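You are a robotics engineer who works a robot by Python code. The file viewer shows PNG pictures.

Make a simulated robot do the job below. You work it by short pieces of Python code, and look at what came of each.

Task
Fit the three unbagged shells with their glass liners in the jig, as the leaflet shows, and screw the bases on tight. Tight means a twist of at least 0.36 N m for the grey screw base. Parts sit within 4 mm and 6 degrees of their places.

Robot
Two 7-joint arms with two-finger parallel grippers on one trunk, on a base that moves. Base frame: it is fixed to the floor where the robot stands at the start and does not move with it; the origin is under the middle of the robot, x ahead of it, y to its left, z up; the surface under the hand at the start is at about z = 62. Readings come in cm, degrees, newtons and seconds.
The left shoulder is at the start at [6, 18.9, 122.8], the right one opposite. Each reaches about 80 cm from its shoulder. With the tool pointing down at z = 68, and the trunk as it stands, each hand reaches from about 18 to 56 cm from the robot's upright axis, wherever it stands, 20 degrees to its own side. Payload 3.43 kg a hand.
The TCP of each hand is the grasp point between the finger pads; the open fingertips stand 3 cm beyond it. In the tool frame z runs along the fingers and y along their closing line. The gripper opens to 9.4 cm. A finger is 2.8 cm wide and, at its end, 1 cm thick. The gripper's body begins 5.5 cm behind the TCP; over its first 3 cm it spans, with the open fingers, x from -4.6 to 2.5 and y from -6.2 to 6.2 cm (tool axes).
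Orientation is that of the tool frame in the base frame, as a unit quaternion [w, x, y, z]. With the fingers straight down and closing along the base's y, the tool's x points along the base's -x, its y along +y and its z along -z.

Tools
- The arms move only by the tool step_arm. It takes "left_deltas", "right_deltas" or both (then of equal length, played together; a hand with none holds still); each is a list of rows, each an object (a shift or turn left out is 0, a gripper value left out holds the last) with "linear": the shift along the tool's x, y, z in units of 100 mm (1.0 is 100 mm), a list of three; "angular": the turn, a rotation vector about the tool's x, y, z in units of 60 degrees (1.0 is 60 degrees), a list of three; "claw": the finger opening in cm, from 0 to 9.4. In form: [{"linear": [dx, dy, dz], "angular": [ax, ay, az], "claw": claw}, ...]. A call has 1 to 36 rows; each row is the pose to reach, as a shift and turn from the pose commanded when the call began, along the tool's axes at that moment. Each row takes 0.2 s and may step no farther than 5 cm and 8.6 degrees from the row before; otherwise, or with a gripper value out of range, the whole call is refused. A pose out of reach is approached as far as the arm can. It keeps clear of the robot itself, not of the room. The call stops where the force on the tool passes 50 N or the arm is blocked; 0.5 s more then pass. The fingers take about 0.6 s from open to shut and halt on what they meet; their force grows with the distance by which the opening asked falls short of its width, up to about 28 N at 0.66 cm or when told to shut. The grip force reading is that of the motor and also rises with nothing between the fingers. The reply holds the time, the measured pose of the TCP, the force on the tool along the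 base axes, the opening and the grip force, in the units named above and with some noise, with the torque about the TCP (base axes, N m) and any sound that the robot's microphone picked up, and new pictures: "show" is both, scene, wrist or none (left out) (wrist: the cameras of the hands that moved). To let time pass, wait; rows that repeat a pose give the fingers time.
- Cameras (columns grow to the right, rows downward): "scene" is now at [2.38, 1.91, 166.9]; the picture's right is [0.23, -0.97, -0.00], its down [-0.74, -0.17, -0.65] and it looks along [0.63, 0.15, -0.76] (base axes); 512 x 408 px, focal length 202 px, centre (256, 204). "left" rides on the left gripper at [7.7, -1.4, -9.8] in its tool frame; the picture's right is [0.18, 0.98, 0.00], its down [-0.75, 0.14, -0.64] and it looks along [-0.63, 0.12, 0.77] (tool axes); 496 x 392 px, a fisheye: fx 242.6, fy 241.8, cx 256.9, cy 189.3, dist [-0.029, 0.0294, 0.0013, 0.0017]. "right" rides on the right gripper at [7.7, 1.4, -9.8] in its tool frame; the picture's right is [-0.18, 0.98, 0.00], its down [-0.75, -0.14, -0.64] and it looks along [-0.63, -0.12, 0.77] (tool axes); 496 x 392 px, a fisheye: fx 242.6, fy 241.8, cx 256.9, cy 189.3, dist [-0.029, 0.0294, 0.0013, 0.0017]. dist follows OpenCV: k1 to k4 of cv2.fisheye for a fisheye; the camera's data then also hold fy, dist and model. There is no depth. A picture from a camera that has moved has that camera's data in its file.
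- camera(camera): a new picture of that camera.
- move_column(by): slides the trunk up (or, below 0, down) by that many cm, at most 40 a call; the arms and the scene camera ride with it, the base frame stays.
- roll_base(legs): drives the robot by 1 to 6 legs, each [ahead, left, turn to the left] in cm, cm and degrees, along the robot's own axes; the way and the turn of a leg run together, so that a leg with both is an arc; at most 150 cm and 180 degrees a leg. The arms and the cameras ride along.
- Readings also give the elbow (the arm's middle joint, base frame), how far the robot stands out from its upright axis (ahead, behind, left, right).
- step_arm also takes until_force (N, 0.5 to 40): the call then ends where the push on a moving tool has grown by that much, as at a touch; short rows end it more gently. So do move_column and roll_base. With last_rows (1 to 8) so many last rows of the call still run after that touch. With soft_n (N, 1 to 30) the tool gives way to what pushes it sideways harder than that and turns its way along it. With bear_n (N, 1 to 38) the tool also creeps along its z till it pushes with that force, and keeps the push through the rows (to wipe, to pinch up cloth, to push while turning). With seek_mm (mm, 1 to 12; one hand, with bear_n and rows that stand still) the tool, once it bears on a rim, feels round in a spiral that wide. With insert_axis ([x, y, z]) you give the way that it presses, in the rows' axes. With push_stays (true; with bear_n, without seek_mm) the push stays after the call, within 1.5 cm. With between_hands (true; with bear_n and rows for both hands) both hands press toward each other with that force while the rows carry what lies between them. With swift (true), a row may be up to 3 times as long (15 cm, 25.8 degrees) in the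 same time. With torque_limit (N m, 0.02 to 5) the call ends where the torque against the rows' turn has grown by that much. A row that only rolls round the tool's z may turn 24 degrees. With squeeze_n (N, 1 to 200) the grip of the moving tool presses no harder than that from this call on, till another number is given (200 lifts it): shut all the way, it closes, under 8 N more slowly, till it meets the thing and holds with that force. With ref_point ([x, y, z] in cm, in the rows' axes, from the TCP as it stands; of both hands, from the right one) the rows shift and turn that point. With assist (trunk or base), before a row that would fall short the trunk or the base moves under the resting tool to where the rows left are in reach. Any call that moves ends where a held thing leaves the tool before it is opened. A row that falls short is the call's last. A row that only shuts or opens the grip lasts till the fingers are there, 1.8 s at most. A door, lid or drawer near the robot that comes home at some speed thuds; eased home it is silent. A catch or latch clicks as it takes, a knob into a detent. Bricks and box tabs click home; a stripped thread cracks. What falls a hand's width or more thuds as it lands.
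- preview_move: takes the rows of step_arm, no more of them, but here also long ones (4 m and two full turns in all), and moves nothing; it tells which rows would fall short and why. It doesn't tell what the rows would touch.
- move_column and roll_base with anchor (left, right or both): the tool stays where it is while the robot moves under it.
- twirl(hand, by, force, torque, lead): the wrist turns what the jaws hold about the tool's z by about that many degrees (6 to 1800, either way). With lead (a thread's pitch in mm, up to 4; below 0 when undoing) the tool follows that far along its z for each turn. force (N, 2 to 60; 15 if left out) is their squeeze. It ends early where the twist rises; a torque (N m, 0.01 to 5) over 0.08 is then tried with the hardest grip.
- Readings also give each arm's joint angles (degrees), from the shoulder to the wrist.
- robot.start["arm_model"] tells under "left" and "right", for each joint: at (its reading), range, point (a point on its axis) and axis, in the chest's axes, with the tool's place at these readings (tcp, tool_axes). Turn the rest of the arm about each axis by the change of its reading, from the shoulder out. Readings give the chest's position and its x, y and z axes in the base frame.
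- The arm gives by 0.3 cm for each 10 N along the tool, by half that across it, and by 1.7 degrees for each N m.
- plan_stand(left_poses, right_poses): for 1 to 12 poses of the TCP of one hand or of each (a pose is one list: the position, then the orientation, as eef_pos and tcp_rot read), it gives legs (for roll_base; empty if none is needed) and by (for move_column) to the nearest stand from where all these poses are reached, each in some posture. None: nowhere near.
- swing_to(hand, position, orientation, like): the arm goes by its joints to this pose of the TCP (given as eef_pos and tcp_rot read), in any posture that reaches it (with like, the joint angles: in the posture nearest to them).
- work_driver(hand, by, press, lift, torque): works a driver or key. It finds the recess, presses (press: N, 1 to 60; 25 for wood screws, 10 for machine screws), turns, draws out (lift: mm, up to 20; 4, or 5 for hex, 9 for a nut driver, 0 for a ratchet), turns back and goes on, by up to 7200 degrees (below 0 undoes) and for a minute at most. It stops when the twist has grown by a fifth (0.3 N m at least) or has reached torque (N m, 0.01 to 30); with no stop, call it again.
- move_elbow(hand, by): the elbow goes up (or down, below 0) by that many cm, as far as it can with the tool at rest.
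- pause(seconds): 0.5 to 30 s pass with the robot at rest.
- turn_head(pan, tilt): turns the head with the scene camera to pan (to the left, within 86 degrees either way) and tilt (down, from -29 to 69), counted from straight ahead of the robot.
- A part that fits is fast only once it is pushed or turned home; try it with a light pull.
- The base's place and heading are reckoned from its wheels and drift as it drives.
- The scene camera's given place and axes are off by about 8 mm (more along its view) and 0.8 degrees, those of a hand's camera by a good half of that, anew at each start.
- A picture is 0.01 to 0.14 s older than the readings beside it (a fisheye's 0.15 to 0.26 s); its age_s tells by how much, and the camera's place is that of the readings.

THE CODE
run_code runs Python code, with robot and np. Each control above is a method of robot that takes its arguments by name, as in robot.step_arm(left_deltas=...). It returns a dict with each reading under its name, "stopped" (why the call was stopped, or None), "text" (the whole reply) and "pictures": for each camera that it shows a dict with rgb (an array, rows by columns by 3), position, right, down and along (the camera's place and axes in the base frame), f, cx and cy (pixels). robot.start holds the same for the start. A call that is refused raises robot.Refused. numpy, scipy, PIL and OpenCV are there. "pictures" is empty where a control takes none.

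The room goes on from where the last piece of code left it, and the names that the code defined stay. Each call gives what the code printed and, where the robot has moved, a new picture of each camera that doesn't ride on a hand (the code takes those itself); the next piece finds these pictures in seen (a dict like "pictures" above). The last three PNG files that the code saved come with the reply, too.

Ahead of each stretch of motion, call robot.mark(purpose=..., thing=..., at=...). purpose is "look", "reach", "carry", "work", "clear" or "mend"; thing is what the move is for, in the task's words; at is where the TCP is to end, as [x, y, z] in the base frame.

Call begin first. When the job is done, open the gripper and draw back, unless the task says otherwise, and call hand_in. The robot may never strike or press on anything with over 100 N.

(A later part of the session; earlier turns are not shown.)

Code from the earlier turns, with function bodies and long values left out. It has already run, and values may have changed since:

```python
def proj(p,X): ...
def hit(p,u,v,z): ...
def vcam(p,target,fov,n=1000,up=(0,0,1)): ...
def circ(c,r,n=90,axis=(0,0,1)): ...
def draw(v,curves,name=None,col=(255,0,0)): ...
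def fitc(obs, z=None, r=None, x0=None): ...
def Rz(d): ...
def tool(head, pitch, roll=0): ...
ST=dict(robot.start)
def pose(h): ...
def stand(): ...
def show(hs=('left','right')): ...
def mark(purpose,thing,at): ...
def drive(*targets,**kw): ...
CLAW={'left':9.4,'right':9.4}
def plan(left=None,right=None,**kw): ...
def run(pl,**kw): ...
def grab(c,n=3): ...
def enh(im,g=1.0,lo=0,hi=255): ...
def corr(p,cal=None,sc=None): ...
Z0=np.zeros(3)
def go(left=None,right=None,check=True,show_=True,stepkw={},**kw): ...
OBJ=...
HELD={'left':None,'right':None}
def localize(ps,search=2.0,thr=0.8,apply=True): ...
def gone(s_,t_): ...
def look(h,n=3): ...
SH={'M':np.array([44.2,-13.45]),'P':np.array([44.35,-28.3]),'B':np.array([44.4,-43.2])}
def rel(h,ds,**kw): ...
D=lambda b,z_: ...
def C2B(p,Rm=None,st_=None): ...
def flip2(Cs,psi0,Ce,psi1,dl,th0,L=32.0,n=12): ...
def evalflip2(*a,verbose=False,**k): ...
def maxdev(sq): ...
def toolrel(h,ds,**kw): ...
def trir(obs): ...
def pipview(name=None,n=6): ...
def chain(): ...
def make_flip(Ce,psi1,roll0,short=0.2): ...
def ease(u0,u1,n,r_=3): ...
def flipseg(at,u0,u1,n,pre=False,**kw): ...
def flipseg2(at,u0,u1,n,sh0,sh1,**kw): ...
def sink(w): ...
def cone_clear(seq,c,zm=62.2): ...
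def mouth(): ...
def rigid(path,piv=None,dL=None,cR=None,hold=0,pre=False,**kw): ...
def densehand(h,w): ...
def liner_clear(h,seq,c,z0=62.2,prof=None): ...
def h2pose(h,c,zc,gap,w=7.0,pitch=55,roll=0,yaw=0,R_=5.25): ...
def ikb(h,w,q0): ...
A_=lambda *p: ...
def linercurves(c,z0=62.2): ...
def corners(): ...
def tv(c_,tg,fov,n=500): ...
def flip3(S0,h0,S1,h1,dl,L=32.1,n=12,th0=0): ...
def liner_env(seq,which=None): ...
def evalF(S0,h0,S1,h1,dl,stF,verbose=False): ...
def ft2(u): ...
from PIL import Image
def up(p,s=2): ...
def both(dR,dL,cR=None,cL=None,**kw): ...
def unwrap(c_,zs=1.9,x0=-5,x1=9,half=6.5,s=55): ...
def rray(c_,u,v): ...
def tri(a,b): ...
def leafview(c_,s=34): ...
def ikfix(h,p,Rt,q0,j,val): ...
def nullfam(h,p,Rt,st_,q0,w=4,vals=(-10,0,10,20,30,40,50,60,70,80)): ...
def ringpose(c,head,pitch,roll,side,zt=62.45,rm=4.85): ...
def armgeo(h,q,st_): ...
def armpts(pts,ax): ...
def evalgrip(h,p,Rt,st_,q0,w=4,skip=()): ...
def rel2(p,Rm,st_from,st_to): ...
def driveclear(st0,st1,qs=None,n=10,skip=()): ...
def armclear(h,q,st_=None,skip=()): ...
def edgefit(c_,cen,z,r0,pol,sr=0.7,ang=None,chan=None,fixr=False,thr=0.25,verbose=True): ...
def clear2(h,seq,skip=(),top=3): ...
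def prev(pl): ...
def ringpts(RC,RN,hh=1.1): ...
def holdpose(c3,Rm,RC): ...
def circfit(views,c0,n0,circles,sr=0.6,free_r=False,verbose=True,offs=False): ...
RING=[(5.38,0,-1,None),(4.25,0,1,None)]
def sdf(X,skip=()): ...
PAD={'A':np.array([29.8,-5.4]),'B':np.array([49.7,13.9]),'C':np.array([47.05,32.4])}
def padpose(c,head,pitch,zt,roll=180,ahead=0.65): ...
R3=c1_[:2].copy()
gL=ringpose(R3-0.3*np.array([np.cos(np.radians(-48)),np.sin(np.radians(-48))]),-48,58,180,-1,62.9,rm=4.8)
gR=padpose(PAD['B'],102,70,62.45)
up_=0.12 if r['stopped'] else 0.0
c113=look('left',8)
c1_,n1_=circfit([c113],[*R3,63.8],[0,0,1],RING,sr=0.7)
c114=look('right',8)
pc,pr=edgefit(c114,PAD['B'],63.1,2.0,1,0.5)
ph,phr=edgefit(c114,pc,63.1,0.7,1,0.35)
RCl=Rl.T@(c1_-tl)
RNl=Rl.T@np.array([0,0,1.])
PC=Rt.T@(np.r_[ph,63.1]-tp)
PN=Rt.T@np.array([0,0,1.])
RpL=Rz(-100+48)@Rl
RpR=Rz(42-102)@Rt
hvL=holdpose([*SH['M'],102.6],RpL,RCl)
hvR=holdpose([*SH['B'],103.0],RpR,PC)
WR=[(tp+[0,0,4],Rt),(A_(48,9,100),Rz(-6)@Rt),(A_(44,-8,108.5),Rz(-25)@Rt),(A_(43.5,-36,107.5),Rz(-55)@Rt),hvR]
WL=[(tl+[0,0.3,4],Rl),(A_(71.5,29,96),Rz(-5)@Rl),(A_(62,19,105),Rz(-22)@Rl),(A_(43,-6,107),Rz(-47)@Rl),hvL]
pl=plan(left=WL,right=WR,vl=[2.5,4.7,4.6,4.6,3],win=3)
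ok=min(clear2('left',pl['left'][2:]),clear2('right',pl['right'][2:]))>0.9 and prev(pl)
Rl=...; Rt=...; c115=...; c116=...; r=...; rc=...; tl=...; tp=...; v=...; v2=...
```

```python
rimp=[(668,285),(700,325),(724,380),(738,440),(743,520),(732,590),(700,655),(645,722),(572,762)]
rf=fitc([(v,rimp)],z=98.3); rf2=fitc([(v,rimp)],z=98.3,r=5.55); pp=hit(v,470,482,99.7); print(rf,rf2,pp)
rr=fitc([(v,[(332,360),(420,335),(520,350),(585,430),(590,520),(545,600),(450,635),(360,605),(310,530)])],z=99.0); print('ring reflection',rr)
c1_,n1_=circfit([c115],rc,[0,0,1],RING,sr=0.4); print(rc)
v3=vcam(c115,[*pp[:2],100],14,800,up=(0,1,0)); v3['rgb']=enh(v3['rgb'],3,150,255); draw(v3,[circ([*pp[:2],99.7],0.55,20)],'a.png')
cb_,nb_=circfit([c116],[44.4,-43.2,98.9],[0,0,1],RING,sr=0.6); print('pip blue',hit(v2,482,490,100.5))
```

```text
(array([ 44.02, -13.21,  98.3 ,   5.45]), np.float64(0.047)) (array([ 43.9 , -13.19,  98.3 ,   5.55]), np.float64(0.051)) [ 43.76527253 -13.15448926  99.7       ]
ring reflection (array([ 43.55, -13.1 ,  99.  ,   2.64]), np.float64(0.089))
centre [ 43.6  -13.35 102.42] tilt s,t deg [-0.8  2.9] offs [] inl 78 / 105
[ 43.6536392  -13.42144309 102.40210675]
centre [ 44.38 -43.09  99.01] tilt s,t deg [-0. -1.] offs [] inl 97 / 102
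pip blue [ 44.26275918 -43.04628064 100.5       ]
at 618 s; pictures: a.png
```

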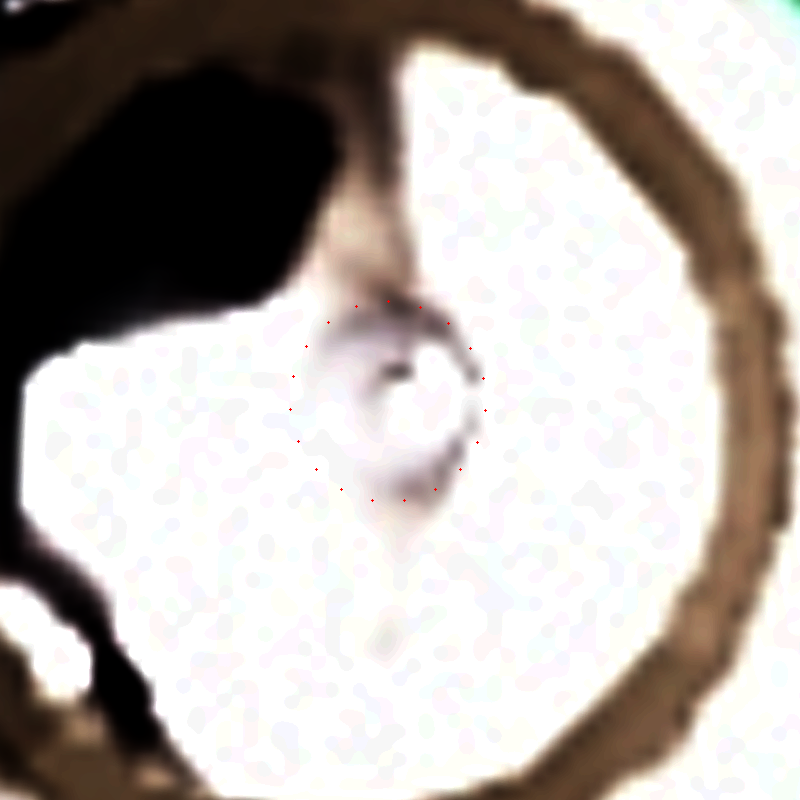

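```python
tg=np.array([43.86,-13.17]); tl,Rl=pose('left'); rc=tl+Rl@RCl; d_=np.r_[tg,99.85]-rc; print(d_)
r=rel('left',[(d_[0]*min(1,2*u),d_[1]*min(1,2*u),d_[2]*u) for u in (0.2,0.5,0.72,0.86,0.95,1.0)],until_force=2)
tl,Rl=pose('left'); print(tl+Rl@RCl)
if np.linalg.norm((tl+Rl@RCl)[:2]-tg)<0.22:
    mark('clear','white ring',tl+[0,0,4])
    r=rel('left',[(0,0,0.0,1.55),(0,0,0.1),(0,0,0.6),(-0.1,0.1,1.8),(-0.2,0.2,3.3),(-0.3,0.3,4.0)]); HELD['left']=None
c117=look('left',8); c1_,n1_=circfit([c117],[*tg,99.1],[0,0,1],RING)
v=vcam(c117,[*SH['M'],98.5],50,900,up=(0,1,0)); draw(v,[circ(c1_,5.38,50,n1_),circ(c1_,4.25,50,n1_)],'a.png')
sF=corr(grab('scene',10),sc=Z0); v3=vcam(sF,[44.3,-24,98.5],44,1200); draw(v3,[],'b.png')
```

```text
[ 0.2063608   0.25144309 -2.55210675]
t 619.7 stopped: stopped in row 6 (left hand): the force on the tool changed by as much as was asked; the commanded pose now lies on the row's line, as far along as the tool got stand [ 13.46   4.4  -10.93 111.15]
  left [ 39.42 -11.78 102.33] [-99.8, 58.2, 179.8] w 0.96 g 28.4 F [ 0.6 -0.4  0.4] T [-0.01  0.   -0.01] q [ -40  -11   45  104 -127  -30  -93]
  > left joints allow a turn about the tool's z of: [80.0, -280.0] / stopped in row 6 (left hand): the force on the tool changed by as much as was asked; the commanded pose now lies on the row's line, as far along as the tool got
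[ 43.95810089 -13.33877568  99.99500301]
t 621.5 stopped: None stand [ 13.44   4.4  -10.93 111.15]
  left [ 39.28 -11.47 106.47] [-99.8, 58.2, 179.8] w 1.58 g 0.0 F [ 0.  -0.2 -0.1] T [0.04 0.01 0.01] q [ -40  -12   37  107 -135  -34  -83]
  > left joints allow a turn about the tool's z of: [90.0, -260.0]
centre [ 43.42 -13.4   99.38] tilt s,t deg [-19.5  -2.6] offs [] inl 62 / 89
at 622 s; pictures: scene, a.png, b.png
```

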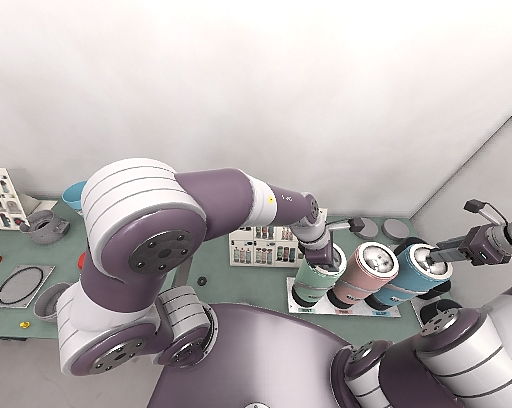

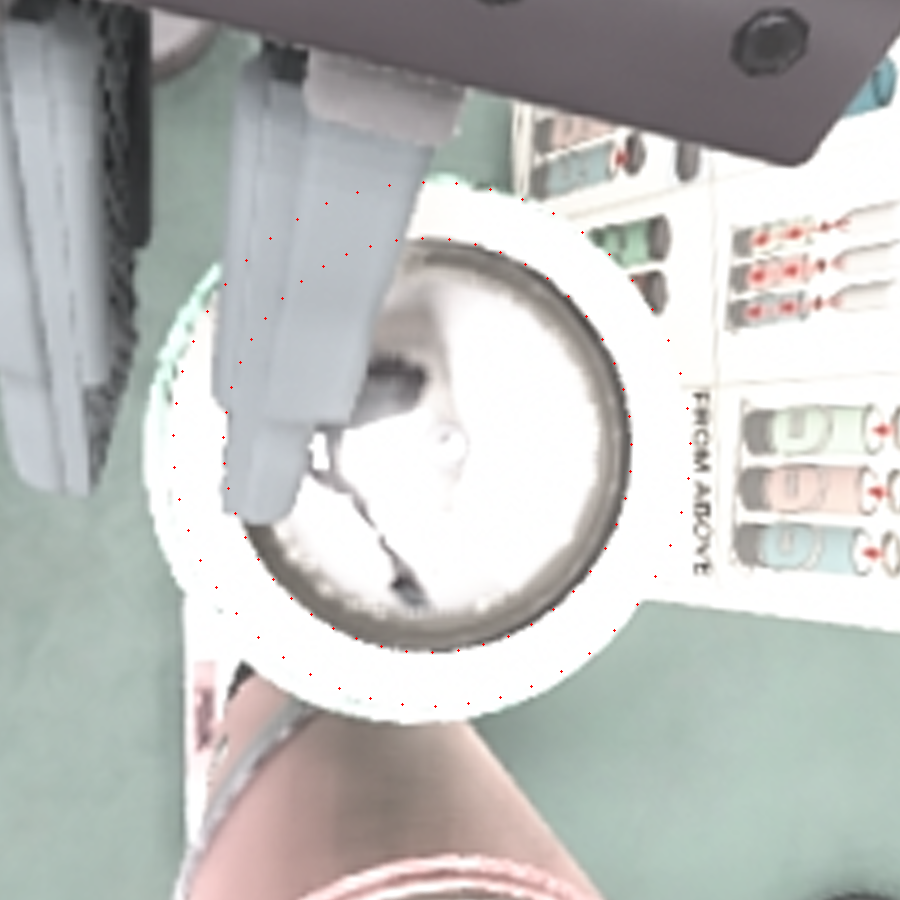

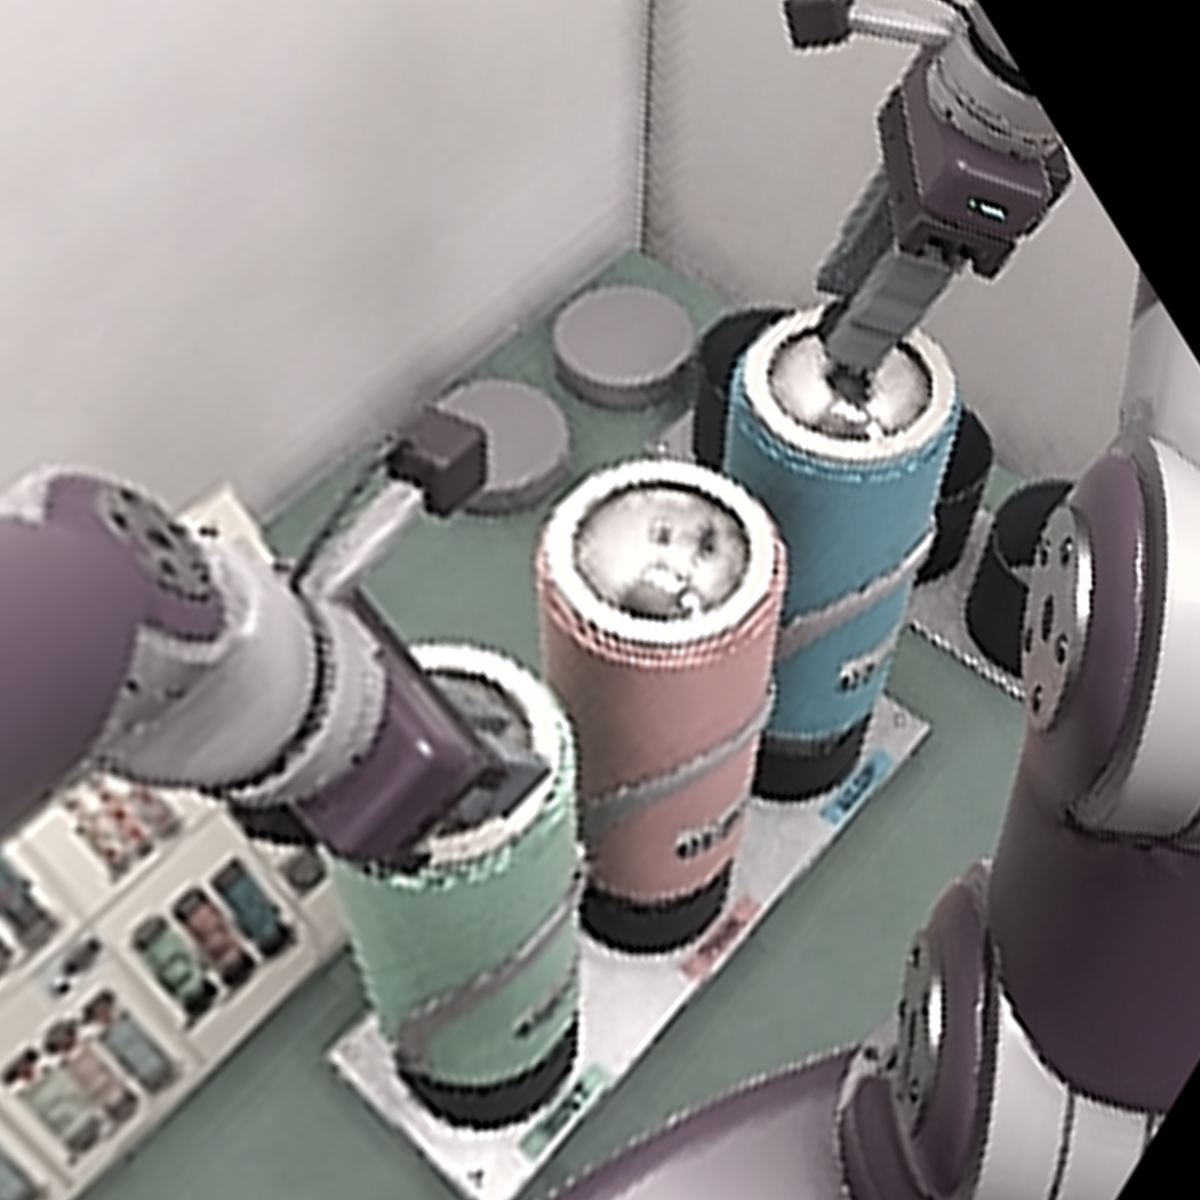

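```python
c116=look('right',8); tp,Rt=pose('right'); pc3=tp+Rt@PC
v2=vcam(c116,[*SH['B'],100],44,1000,up=(0,1,0))
cb_,nb_=circfit([c116],[44.4,-43.2,98.9],[0,0,1],RING,sr=0.6); ph,phr=edgefit(c116,pc3,pc3[2],2.0,1,0.4,ang=np.r_[-30:100:4,170:270:4]); print(pc3)
tg=np.array([44.31,-43.06]); d_=np.r_[tg-ph,100.15-pc3[2]]; print(d_)
mark('carry','black pad',tp+d_)
r=rel('right',[(d_[0]*min(1,3*u),d_[1]*min(1,3*u),d_[2]*u) for u in (0.2,0.4,0.55,0.68,0.78,0.86,0.93,1.0)],until_force=1.5)
tp,Rt=pose('right'); print(tp+Rt@PC)
c118=look('right',8); v2=vcam(c118,[*SH['B'],100],44,1000,up=(0,1,0)); v2['rgb']=enh(v2['rgb'],0.7); draw(v2,[],'b.png')
```

```text
centre [ 44.41 -43.26  99.05] tilt s,t deg [-0.6 -0.5] offs [] inl 96 / 102
c [ 44.57 -43.37] r 1.98 inl 53 / 58
[ 44.55133092 -43.36368343 102.84107757]
[-0.26072907  0.30595274 -2.69107757]
t 623.5 stopped: stopped in row 7 (right hand): the force on the tool changed by as much as was asked; the commanded pose now lies on the row's line, as far along as the tool got stand [ 13.44   4.4  -10.93 111.15]
  right [ 43.92 -43.22 103.33] [43.2, 69.7, -178.8] w 3.88 g 24.6 F [ 0.4 -0.3  0.1] T [-0.01 -0.04 -0.01] q [  44   17   20   92 -156  -56 -112]
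  > right joints allow a turn about the tool's z of: [280.0, -60.0] / stopped in row 7 (right hand): the force on the tool changed by as much as was asked; the commanded pose now lies on the row's line, as far along as the tool got
[ 44.30967186 -42.98407719 100.76107757]
at 624 s; pictures: scene, b.png
```

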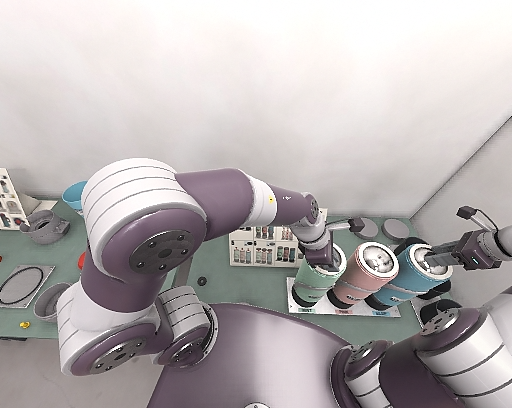

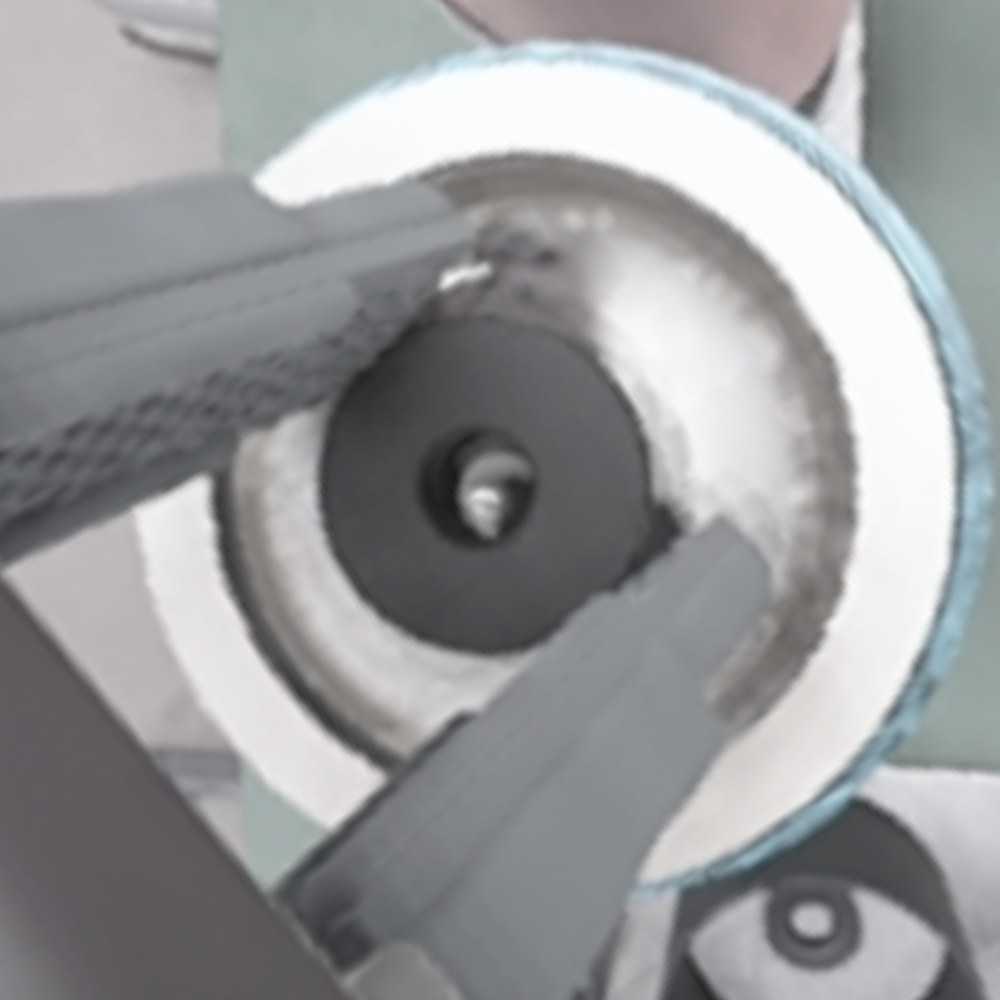

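```python
st_=stand(); tp,Rt=pose('right'); tl,Rl=pose('left')
for head,pitch in [(-60,68),(-80,68),(-100,68)]:
    print('padC',head,evalgrip('left',*padpose(PAD['C'],head,pitch,62.45),st_,[20,40,50,90,-120,-30,-110],w=5.5))
for k_ in 'MP':
    for hd in (-80,-100,-115):
        o=evalgrip('left',*padpose(SH[k_],hd,68,99.9),st_,[-40,10,30,100,-130,-40,-100],w=4,skip=('dome'+k_,'pip'+k_,'pink' if k_=='P' else 'mint')); print('  ',k_,hd,None if o is None else o[:3])
HELD['right']=None
gL=padpose(PAD['C'],-85,68,65.3)
WR=[(tp+[0,0,0.02],Rt,4.9),(tp+[0,0,1.0],Rt,5.0),(tp+[0,0,4.0],Rt,5.0),(tp+[0,0,4.5],Rt,5.0),(tp+[0,0,4.5],Rt,5.0)]
WL=[(tl+[0.3,2.5,0.5],Rl,1.8),(A_(42,6,105),tool(-95,62,180),3),(A_(46,26,95),tool(-88,67,180),5),(gL[0]+[0,0,9],gL[1],5.6),(*gL,5.6)]
CLAW['left']=1.58; CLAW['right']=3.9
pl=plan(left=WL,right=WR,vl=[2,4.6,4.6,4.6,3],win=2); pl['right']=[(p,R_,5.0) for p,R_,w_ in pl['right']]
ok=clear2('left',pl['left'])>1.2 and prev(pl)
```

```text
padC -60 (array([  52,   40,   86,   50, -113,  -23, -168]), (5.6, 'table2'), (14.1, 'table2'), [])
padC -80 (array([  50,   45,   75,   53, -131,  -25, -168]), (6.6, 'table2'), (13.7, 'table2'), [(75, 13.7)])
padC -100 (array([  47,   51,   65,   58, -145,  -27, -170]), (6.6, 'table2'), (12.4, 'stuff2'), [(60, 12.4), (75, 12.4)])
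   M -80 (array([ -43,   15,    7,  116, -156,  -24,  -47]), (7.1, 'pink'), (18.8, 'pipM'))
   M -100 (array([ -39,   16,    9,  111, -148,  -33,  -75]), (7.0, 'pink'), (18.8, 'pipM'))
   M -115 (array([ -37,   18,   10,  106, -148,  -41,  -90]), (6.3, 'pink'), (18.8, 'pipM'))
   P -80 None
   P -100 (array([ -50,   35,   10,   75, -160,  -44,  -51]), (7.1, 'blue'), (18.4, 'pipM'))
   P -115 (array([ -49,   38,   11,   69, -157,  -52,  -68]), (6.4, 'blue'), (18.8, 'pipM'))
left clear [(3.1, 'hand', 'table', 18), (3.9, 'hand', 'pipM', 0), (4.0, 'hand', 'domeM', 0)] arm [(14.2, 'arm', 'stuff2', 15)] ikerr 0.0 margin 0 q [  49   42   68   65 -132  -25 -171]
19 every row is in reach
at 624 s; pictures: scene
```

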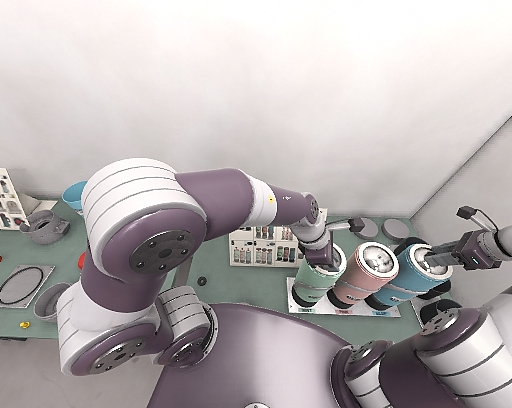

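```python
mark('clear','black pad',tp+[0,0,4.5])
r=rel('right',[(0,0,0.0,4.9),(0,0,0.15),(0,0,1.0),(0,0,2.6),(0,0,3.8),(0,0,4.2)])
c119=look('right',8); v2=vcam(c119,[*SH['B'],100],40,900,up=(0,1,0)); v2['rgb']=enh(v2['rgb'],0.7)
PADC=[(2.0,0,1,None)]
cb_,nb_=circfit([c119],[44.4,-43.2,98.9],[0,0,1],RING,sr=0.6); cp_,np_=circfit([c119],[44.35,-43.1,100.5],[0,0,1],[(1.98,0,1,None)],sr=0.4)
draw(v2,[circ(cp_,1.98,30,np_)],'b.png')
A4=(-8,2,0,stand()[3]); driveclear(stand(),A4)
for head,pitch in [(-50,68),(-65,68)]: print('padC',head,evalgrip('left',*padpose(PAD['C'],head,pitch,62.45),A4,[20,60,40,60,-120,-30,-110],w=5.5))
for head,pitch in [(60,68),(80,68)]: print('padA',head,evalgrip('right',*padpose(PAD['A'],head,pitch,62.45),A4,[-20,60,40,60,-120,-30,-110],w=5.5))
for hd in (-80,-100,-115): o=evalgrip('left',*padpose(SH['M'],hd,68,99.9),A4,[-40,10,30,100,-130,-40,-100],w=4,skip=('domeM','pipM','mint')); print('  M',hd,None if o is None else o[:3])
for hd in (40,60,80): o=evalgrip('right',*padpose(SH['P'],hd,68,99.9),A4,[10,10,30,100,-130,-40,-100],w=4,skip=('domeP','pipP','pink')); print('  P',hd,None if o is None else o[:3])
```

```text
t 625.3 stopped: None stand [ 13.43   4.42 -10.93 111.15]
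  right [ 43.88 -43.28 107.45] [43.2, 69.7, -178.8] w 4.93 g 0.0 F [ 0.2 -0.3 -0.5] T [-0.   -0.01  0.01] q [  44   15   16   91 -157  -63 -109]
  > right joints allow a turn about the tool's z of: [280.0, -60.0]
centre [ 44.47 -43.28  99.24] tilt s,t deg [ 0.2 -1.2] offs [] inl 105 / 112
centre [ 44.41 -43.08 100.99] tilt s,t deg [-1.2  4.8] offs [] inl 47 / 56
left drive [(4.1, 'hand', 'domeM')] [(21.7, 'arm', 'base1')]
right drive [(3.9, 'hand', 'pipB')] [(15.7, 'arm', 'mintH')]
padC -50 (array([  22,   86,   13,   51, -135,  -30, -111]), (5.4, 'table2'), (14.4, 'table2'), [(0, 14.4), (15, 14.4), (30, 14.4), (45, 14.4)])
padC -65 (array([  23,   91,    9,   44, -145,  -40, -116]), (5.7, 'table2'), (13.9, 'table2'), [(0, 13.9), (15, 13.9), (30, 13.9)])
padA 60 (array([  -9,   39,   91,   40,  -77,  -17, -152]), (3.1, 'mintH'), (7.1, 'mintH'), [(75, 7.0)])
padA 80 (array([  -6,   44,   80,   44, -101,  -22, -150]), (2.1, 'mintH'), (4.4, 'mintH'), [(60, 4.4), (75, 4.4)])
  M -80 (array([ -30,   43,   10,   59, -159,  -55,  -60]), (7.1, 'pink'), (18.8, 'pipM'))
  M -100 (array([ -29,   50,    8,   48, -157,  -68,  -79]), (7.0, 'pink'), (18.8, 'pipM'))
  M -115 (array([ -28,   60,    3,   38, -158,  -79,  -91]), (6.3, 'pink'), (18.8, 'pipM'))
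  P 40 (array([  23,   28,   10,   89, -152,  -46,  -81]), (5.7, 'mint'), (18.8, 'pipP'))
  P 60 (array([  24,   31,   12,   79, -154,  -58,  -98]), (6.1, 'mint'), (18.8, 'pipP'))
  P 80 (array([  23,   36,   14,   68, -157,  -69, -113]), (7.0, 'mint'), (18.4, 'pipB'))
at 625 s; pictures: scene, b.png
```

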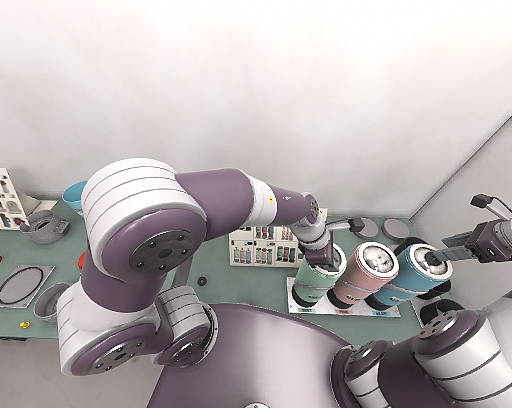

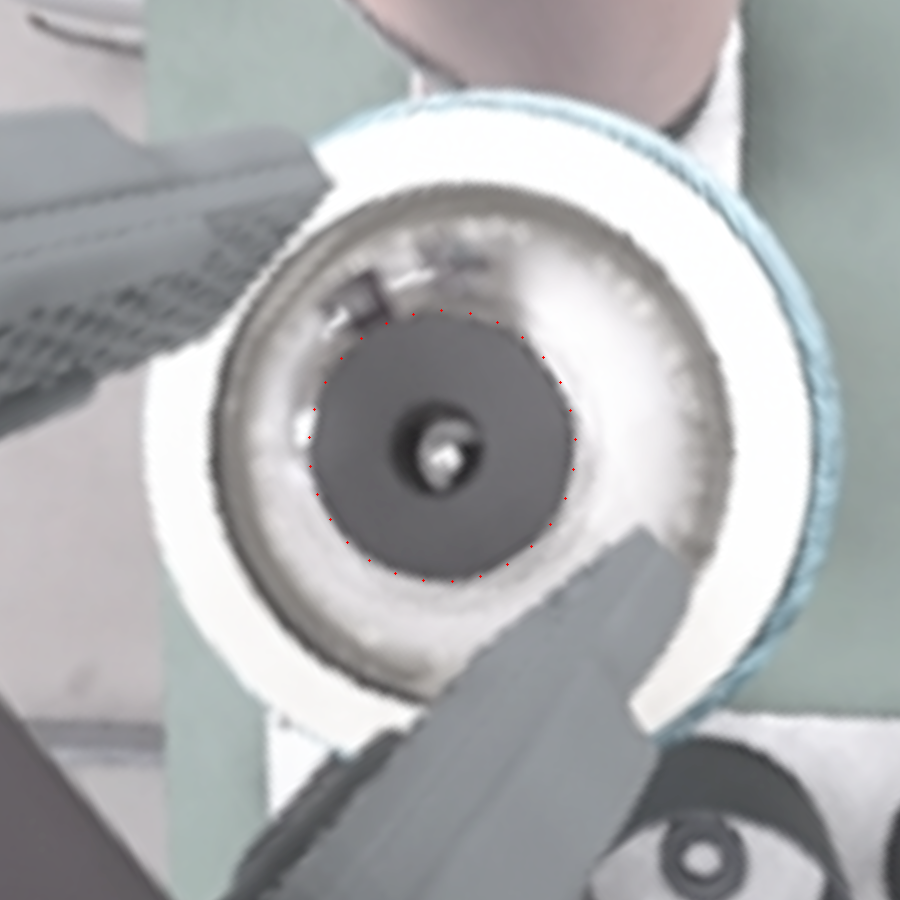

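```python
OBJ['pipB']=(*SH['B'],2.0,99,101.0)
mark('reach','black pad',padpose(PAD['C'],-52,68,62.45)[0])
r=drive(A4[:3]); show()
ps=[grab('scene',6),grab('right',4),grab('left',4)]; print(localize(ps),stand())
sG=corr(grab('scene',10),sc=Z0); v3=vcam(sG,[44.3,-28,98.5],36,1200); draw(v3,[],'b.png')
gL=padpose(PAD['C'],-52,68,65.3); gR=padpose(PAD['A'],62,68,65.3)
WL=[(A_(27,6,105),tool(-78,61,180),3),(A_(41,27,92),tool(-58,66,180),5),(gL[0]+[-0.5,0,9],gL[1],5.6),(*gL,5.6)]
WR=[(A_(27,-27,104),tool(56,69,180),5.2),(A_(27,-10,90),tool(60,68,180),5.6),(gR[0]+[-0.8,0,9],gR[1],5.6),(*gR,5.6)]
CLAW['left']=1.58; CLAW['right']=4.9
pl=plan(left=WL,right=WR,vl=[4.2,4.6,4.6,3],win=3); ok=min(clear2('left',pl['left']),clear2('right',pl['right']))>1.5 and prev(pl)
```

```text
t 627.4 stopped: None stand [ -7.87   2.22  -0.22 111.13]
  left [ 20.44  -8.52 106.44] [-89.1, 58.3, 179.9] w 1.58 g 0.0 F [-1.1  0.4  0.3] T [-0.   -0.04 -0.03] q [ -40  -12   37  107 -135  -34  -83]
  right [ 30.88 -38.97 107.4 ] [53.9, 69.6, -178.8] w 4.93 g 0.1 F [0.1 0.1 0.5] T [-0.03 -0.01 -0.03] q [  44   15   17   91 -157  -63 -109]
shift [-0.04 -0.13  0.2 ] n [ 9  3 11] med px 0.19 sd [0.03 0.08 0.07]
[-0.03996258 -0.12983883  0.20199708] (np.float64(-7.919053242971531), np.float64(2.061468195346554), np.float64(-0.020472003985755303), np.float64(111.13))
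left clear [(3.1, 'hand', 'table', 19), (6.6, 'hand', 'table2', 19), (11.0, 'hand', 'leafback', 19)] arm [(16.9, 'arm', 'table2', 19)] ikerr 0.0 margin 10 q [  22   81   11   59 -135  -31 -114]
right clear [(3.0, 'hand', 'mintH', 19), (3.1, 'hand', 'table', 19), (4.3, 'hand', 'mint', 19)] arm [(6.9, 'arm', 'mintH', 19)] ikerr 0.0 margin 6 q [  -9   32   89   49  -79  -18 -153]
20 every row is in reach
at 627 s; pictures: scene, b.png
```

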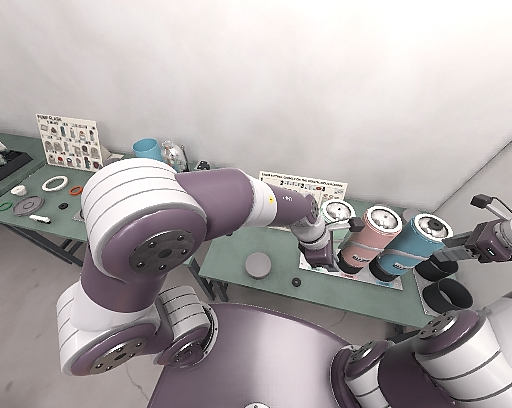

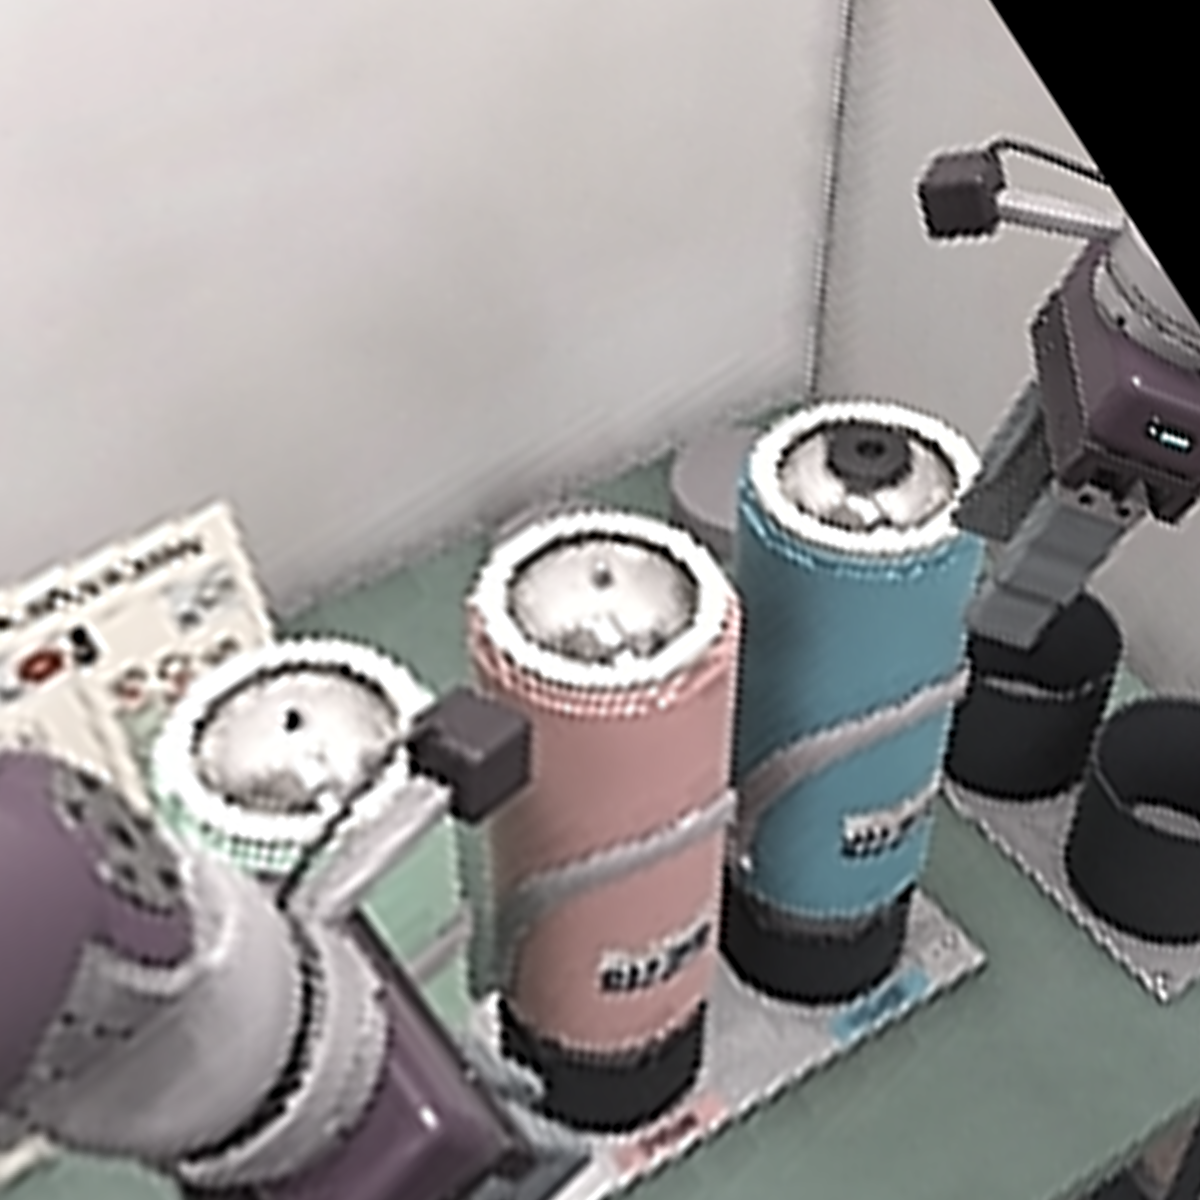

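```python
cr_=look('right',8); cl_=look('left',8)
for k_ in 'MPB':
    for c_ in (sG,cr_,cl_):
        uv=proj(c_,np.array([*SH[k_],99.0]))
        if 20<uv[0]<476 and 20<uv[1]<372 and (np.array([*SH[k_],99])-c_['position'])@c_['along']>0:
            print(k_,c_['cam'],uv.round(),end=' ')
            try: circfit([c_],[*SH[k_],99.0],[0,0,1],RING,sr=0.6)
            except Exception as e: print('x')
Image.fromarray(np.hstack([cr_['rgb'],cl_['rgb']]).astype('uint8')).resize((1736,686),Image.LANCZOS).save('b.png')
if ok:
    r=run(pl); show(); print(armclear('right',ST['right_joint angles']))
    c120=look('left',8); pcl,_=edgefit(c120,PAD['C'],63.1,2.0,1,0.8); phl,_=edgefit(c120,pcl,63.1,0.7,1,0.35)
    c121=look('right',8); pcr,_=edgefit(c121,PAD['A'],63.1,2.0,1,0.8); phr,_=edgefit(c121,pcr,63.1,0.7,1,0.35)
    v=vcam(c120,[*PAD['C'],63],36,700,up=(1,0,0)); v2=vcam(c121,[*PAD['A'],63],36,700,up=(1,0,0))
    Image.fromarray(np.hstack([draw(v,[circ([*phl,63.1],2.0,30)]),draw(v2,[circ([*phr,63.1],2.0,30)])])).save('a.png')
```

```text
M scene [339. 210.] centre [ 43.64 -12.9   99.32] tilt s,t deg [-0.1  0.4] offs [] inl 112 / 129
M left [32. 96.] centre [ 43.54 -13.36  99.16] tilt s,t deg [0.2 0.1] offs [] inl 75 / 115
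P scene [385. 218.] centre [ 43.43 -27.56  99.73] tilt s,t deg [-0.2 -0.4] offs [] inl 135 / 143
B scene [433. 226.] centre [ 43.73 -42.51  99.53] tilt s,t deg [0.3 0.5] offs [] inl 130 / 136
B right [406.  81.] centre [ 44.23 -43.16  99.02] tilt s,t deg [-0.5  0.3] offs [] inl 136 / 144
t 632.5 stopped: None stand [-7.4600e+00  2.1700e+00 -2.0000e-02  1.1121e+02]
  left [46.81 32.98 68.47] [-52.6, 67.8, 179.6] w 5.56 g 0.2 F [ 0.  -0.5 -0.6] T [-0.02  0.04 -0.04] q [  22   76   21   53 -135  -31 -114]
  right [29.67 -6.   68.44] [62.5, 68.3, -179.8] w 5.58 g 0.0 F [ 0.4 -0.1  0.9] T [0.01 0.02 0.  ] q [  -8   32   89   50  -78  -18 -155]
  > left joints allow a turn about the tool's z of: [70.0, -290.0] / right joints allow a turn about the tool's z of: [360.0, -30.0]
[(6.6, 'mintH'), (7.9, 'mint')]
c [47.01 32.56] r 1.99 inl 88 / 90
c [47.02 32.55] r 0.75 inl 86 / 90
c [29.62 -5.44] r 1.99 inl 73 / 90
c [29.61 -5.39] r 0.73 inl 90 / 90
at 633 s; pictures: scene, b.png, a.png
```

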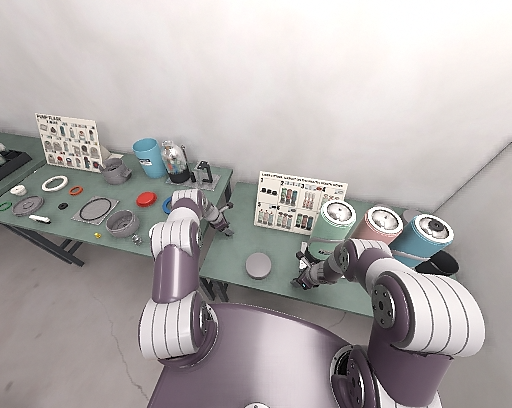

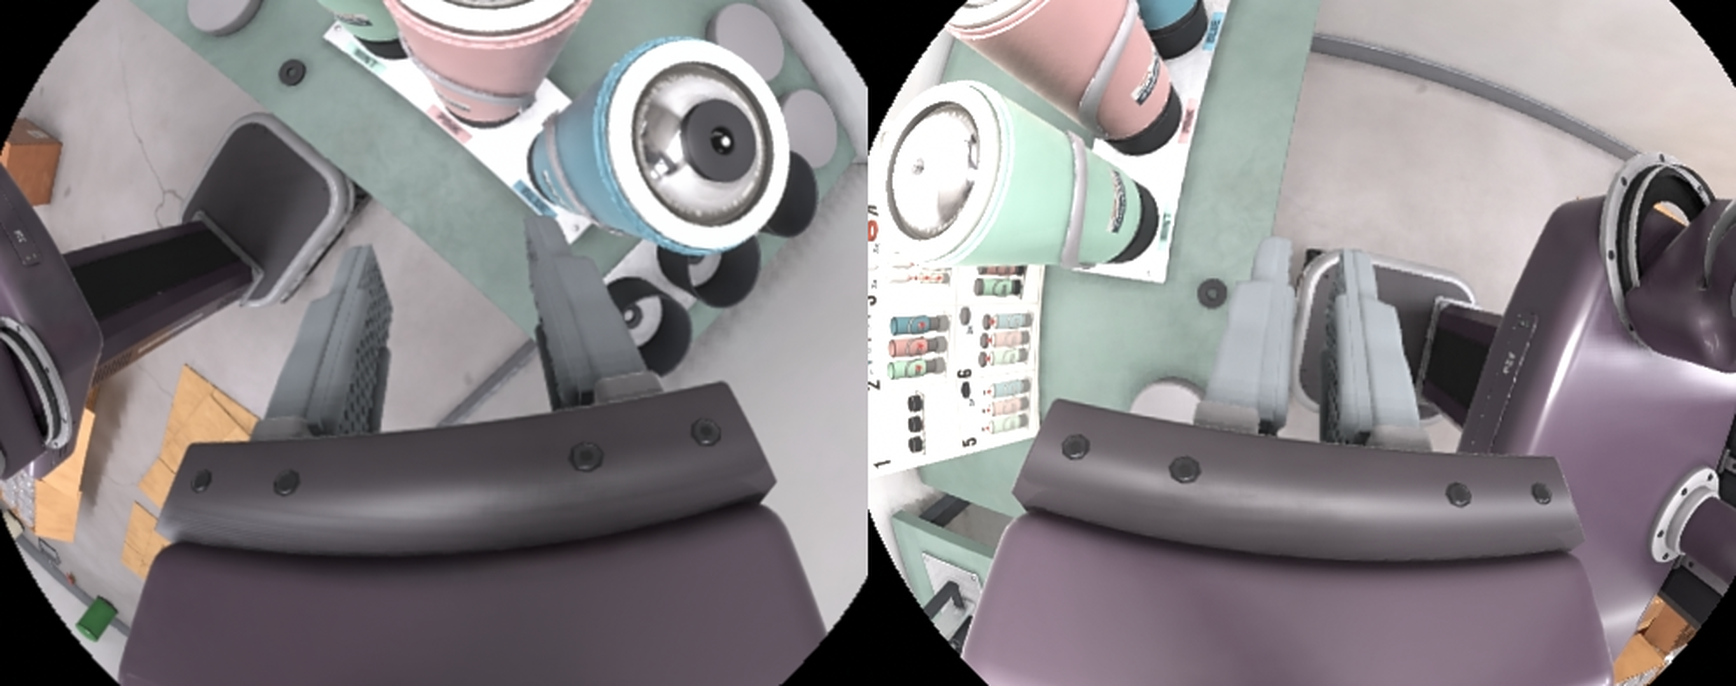

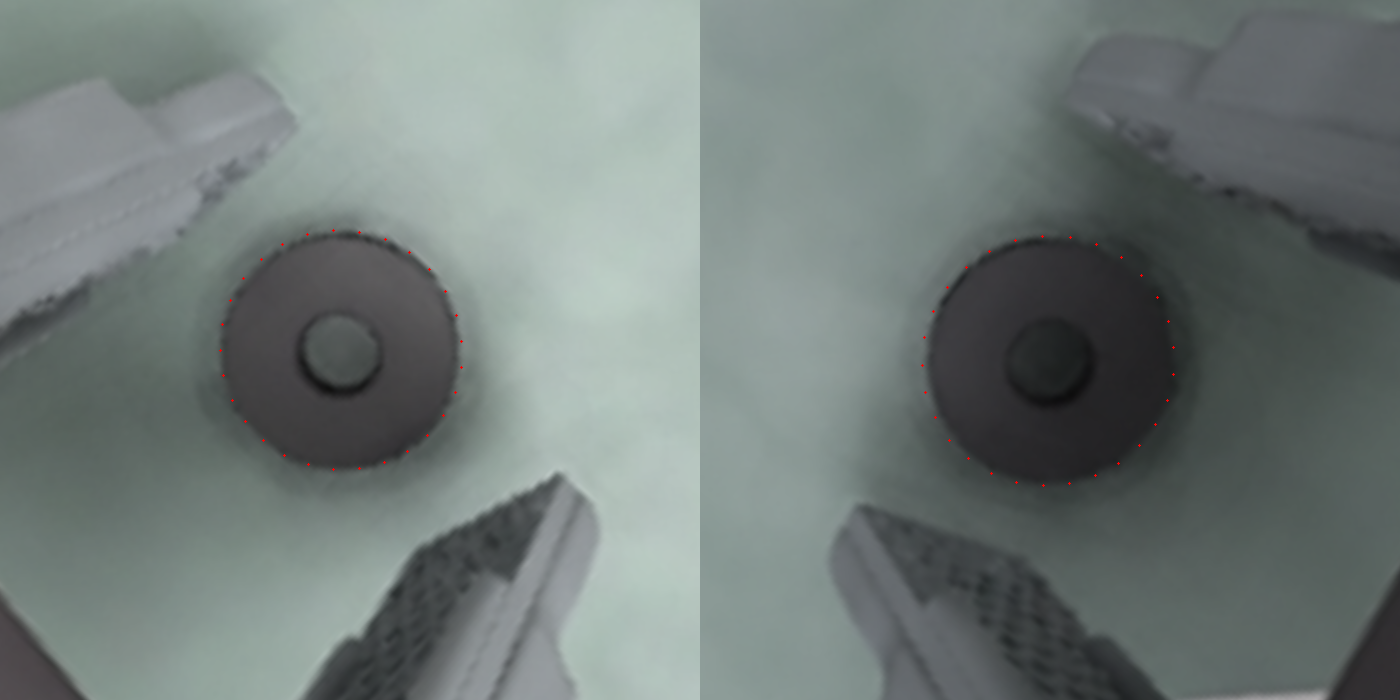

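```python
import inspect
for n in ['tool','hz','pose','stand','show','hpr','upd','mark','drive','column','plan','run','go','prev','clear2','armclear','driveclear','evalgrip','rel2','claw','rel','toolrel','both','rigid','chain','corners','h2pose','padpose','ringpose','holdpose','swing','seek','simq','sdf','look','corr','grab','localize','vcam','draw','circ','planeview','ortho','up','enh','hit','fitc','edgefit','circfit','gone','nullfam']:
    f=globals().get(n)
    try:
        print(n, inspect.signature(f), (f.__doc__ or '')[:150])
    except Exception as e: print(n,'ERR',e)
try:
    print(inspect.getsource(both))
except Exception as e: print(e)
show()
print(phl,phr,CLAW)
```

```text
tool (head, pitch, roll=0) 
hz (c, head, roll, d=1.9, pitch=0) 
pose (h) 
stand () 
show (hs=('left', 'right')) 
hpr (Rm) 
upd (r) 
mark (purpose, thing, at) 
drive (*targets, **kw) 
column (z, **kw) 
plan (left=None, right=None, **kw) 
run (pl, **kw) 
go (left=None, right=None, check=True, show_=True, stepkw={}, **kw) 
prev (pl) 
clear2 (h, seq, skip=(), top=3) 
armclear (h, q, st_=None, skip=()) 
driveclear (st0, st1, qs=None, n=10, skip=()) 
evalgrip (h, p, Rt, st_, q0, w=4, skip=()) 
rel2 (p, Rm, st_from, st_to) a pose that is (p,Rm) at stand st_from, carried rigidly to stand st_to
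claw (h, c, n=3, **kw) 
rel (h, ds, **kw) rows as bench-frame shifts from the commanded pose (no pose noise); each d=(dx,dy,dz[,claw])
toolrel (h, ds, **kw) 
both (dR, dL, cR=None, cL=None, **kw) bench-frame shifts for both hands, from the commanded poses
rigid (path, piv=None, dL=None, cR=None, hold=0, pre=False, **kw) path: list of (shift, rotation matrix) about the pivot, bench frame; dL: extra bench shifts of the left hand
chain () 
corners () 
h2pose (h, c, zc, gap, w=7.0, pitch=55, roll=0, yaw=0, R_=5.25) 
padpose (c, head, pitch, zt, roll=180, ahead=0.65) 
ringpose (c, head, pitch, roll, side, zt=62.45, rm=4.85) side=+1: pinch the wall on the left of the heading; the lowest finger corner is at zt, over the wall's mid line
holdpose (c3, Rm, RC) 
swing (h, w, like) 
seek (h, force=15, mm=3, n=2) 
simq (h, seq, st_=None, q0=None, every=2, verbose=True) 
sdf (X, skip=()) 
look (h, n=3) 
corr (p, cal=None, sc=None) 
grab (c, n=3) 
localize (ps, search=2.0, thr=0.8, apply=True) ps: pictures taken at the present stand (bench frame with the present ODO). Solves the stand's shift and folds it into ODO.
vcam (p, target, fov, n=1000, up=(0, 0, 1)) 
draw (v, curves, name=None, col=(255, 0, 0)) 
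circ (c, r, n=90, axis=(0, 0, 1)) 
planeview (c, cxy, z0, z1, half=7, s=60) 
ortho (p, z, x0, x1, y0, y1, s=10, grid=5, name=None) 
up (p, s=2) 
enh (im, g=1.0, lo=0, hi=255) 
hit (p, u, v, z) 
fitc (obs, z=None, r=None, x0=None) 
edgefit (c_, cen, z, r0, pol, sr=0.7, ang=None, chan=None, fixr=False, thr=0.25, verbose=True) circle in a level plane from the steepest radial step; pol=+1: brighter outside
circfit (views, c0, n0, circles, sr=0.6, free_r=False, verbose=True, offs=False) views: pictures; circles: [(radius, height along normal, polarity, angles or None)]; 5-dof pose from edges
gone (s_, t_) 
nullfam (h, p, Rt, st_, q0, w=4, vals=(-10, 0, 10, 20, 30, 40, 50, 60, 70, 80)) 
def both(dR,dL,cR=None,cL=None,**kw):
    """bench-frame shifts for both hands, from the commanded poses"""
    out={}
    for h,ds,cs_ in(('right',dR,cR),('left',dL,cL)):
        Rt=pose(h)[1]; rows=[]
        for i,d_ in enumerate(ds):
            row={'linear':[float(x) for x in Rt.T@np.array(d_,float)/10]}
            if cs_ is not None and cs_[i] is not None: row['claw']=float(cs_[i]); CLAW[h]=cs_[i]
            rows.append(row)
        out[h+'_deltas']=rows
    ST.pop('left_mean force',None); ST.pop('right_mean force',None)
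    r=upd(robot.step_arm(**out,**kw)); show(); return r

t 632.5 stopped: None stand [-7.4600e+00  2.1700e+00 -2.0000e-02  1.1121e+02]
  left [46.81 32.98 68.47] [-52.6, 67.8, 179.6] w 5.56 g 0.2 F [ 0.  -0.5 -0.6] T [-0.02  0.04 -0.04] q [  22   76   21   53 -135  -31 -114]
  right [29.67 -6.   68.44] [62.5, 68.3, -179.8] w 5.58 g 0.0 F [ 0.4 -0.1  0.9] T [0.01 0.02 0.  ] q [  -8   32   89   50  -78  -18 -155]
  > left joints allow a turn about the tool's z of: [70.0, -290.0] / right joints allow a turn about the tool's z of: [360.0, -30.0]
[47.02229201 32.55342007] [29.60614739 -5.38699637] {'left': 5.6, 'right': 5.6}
at 633 s; pictures: none, as the robot has not moved
```

```python
pL=padpose(phl,-52,68,62.45); pR=padpose(phr,62,68,62.45)
print(pL[0],pR[0])
mark('reach','black pad',pR[0])
r=go(left=[pL],right=[pR],vl=1.0,stepkw=dict(until_force=3))
cl=look('left',3); cr=look('right',3)
from PIL import Image
Image.fromarray(np.hstack([up(cl,2) if isinstance(up(cl,2),np.ndarray) else np.array(up(cl,2)),np.array(up(cr,2))]).astype(np.uint8)).save('w.png')
```

```text
[46.70084187 32.96485748 65.73727046] [29.36102616 -5.84800236 65.73727046]
t 634.2 stopped: None stand [-7.4500e+00  2.1700e+00 -2.0000e-02  1.1121e+02]
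  left [46.74 32.65 65.85] [-51.7, 68.2, 179.9] w 5.56 g 0.1 F [0.5 0.3 0.2] T [ 0.02 -0.02 -0.05] q [  22   83   19   49 -136  -31 -112]
  right [29.37 -5.74 65.82] [61.8, 67.8, -179.8] w 5.58 g 0.1 F [ 0.2 -0.1 -0.6] T [ 0.01 -0.01  0.02] q [  -8   38   90   43  -75  -18 -157]
  > left joints allow a turn about the tool's z of: [70.0, -290.0] / right joints allow a turn about the tool's z of: [360.0, -20.0]
at 634 s; pictures: scene, w.png
```

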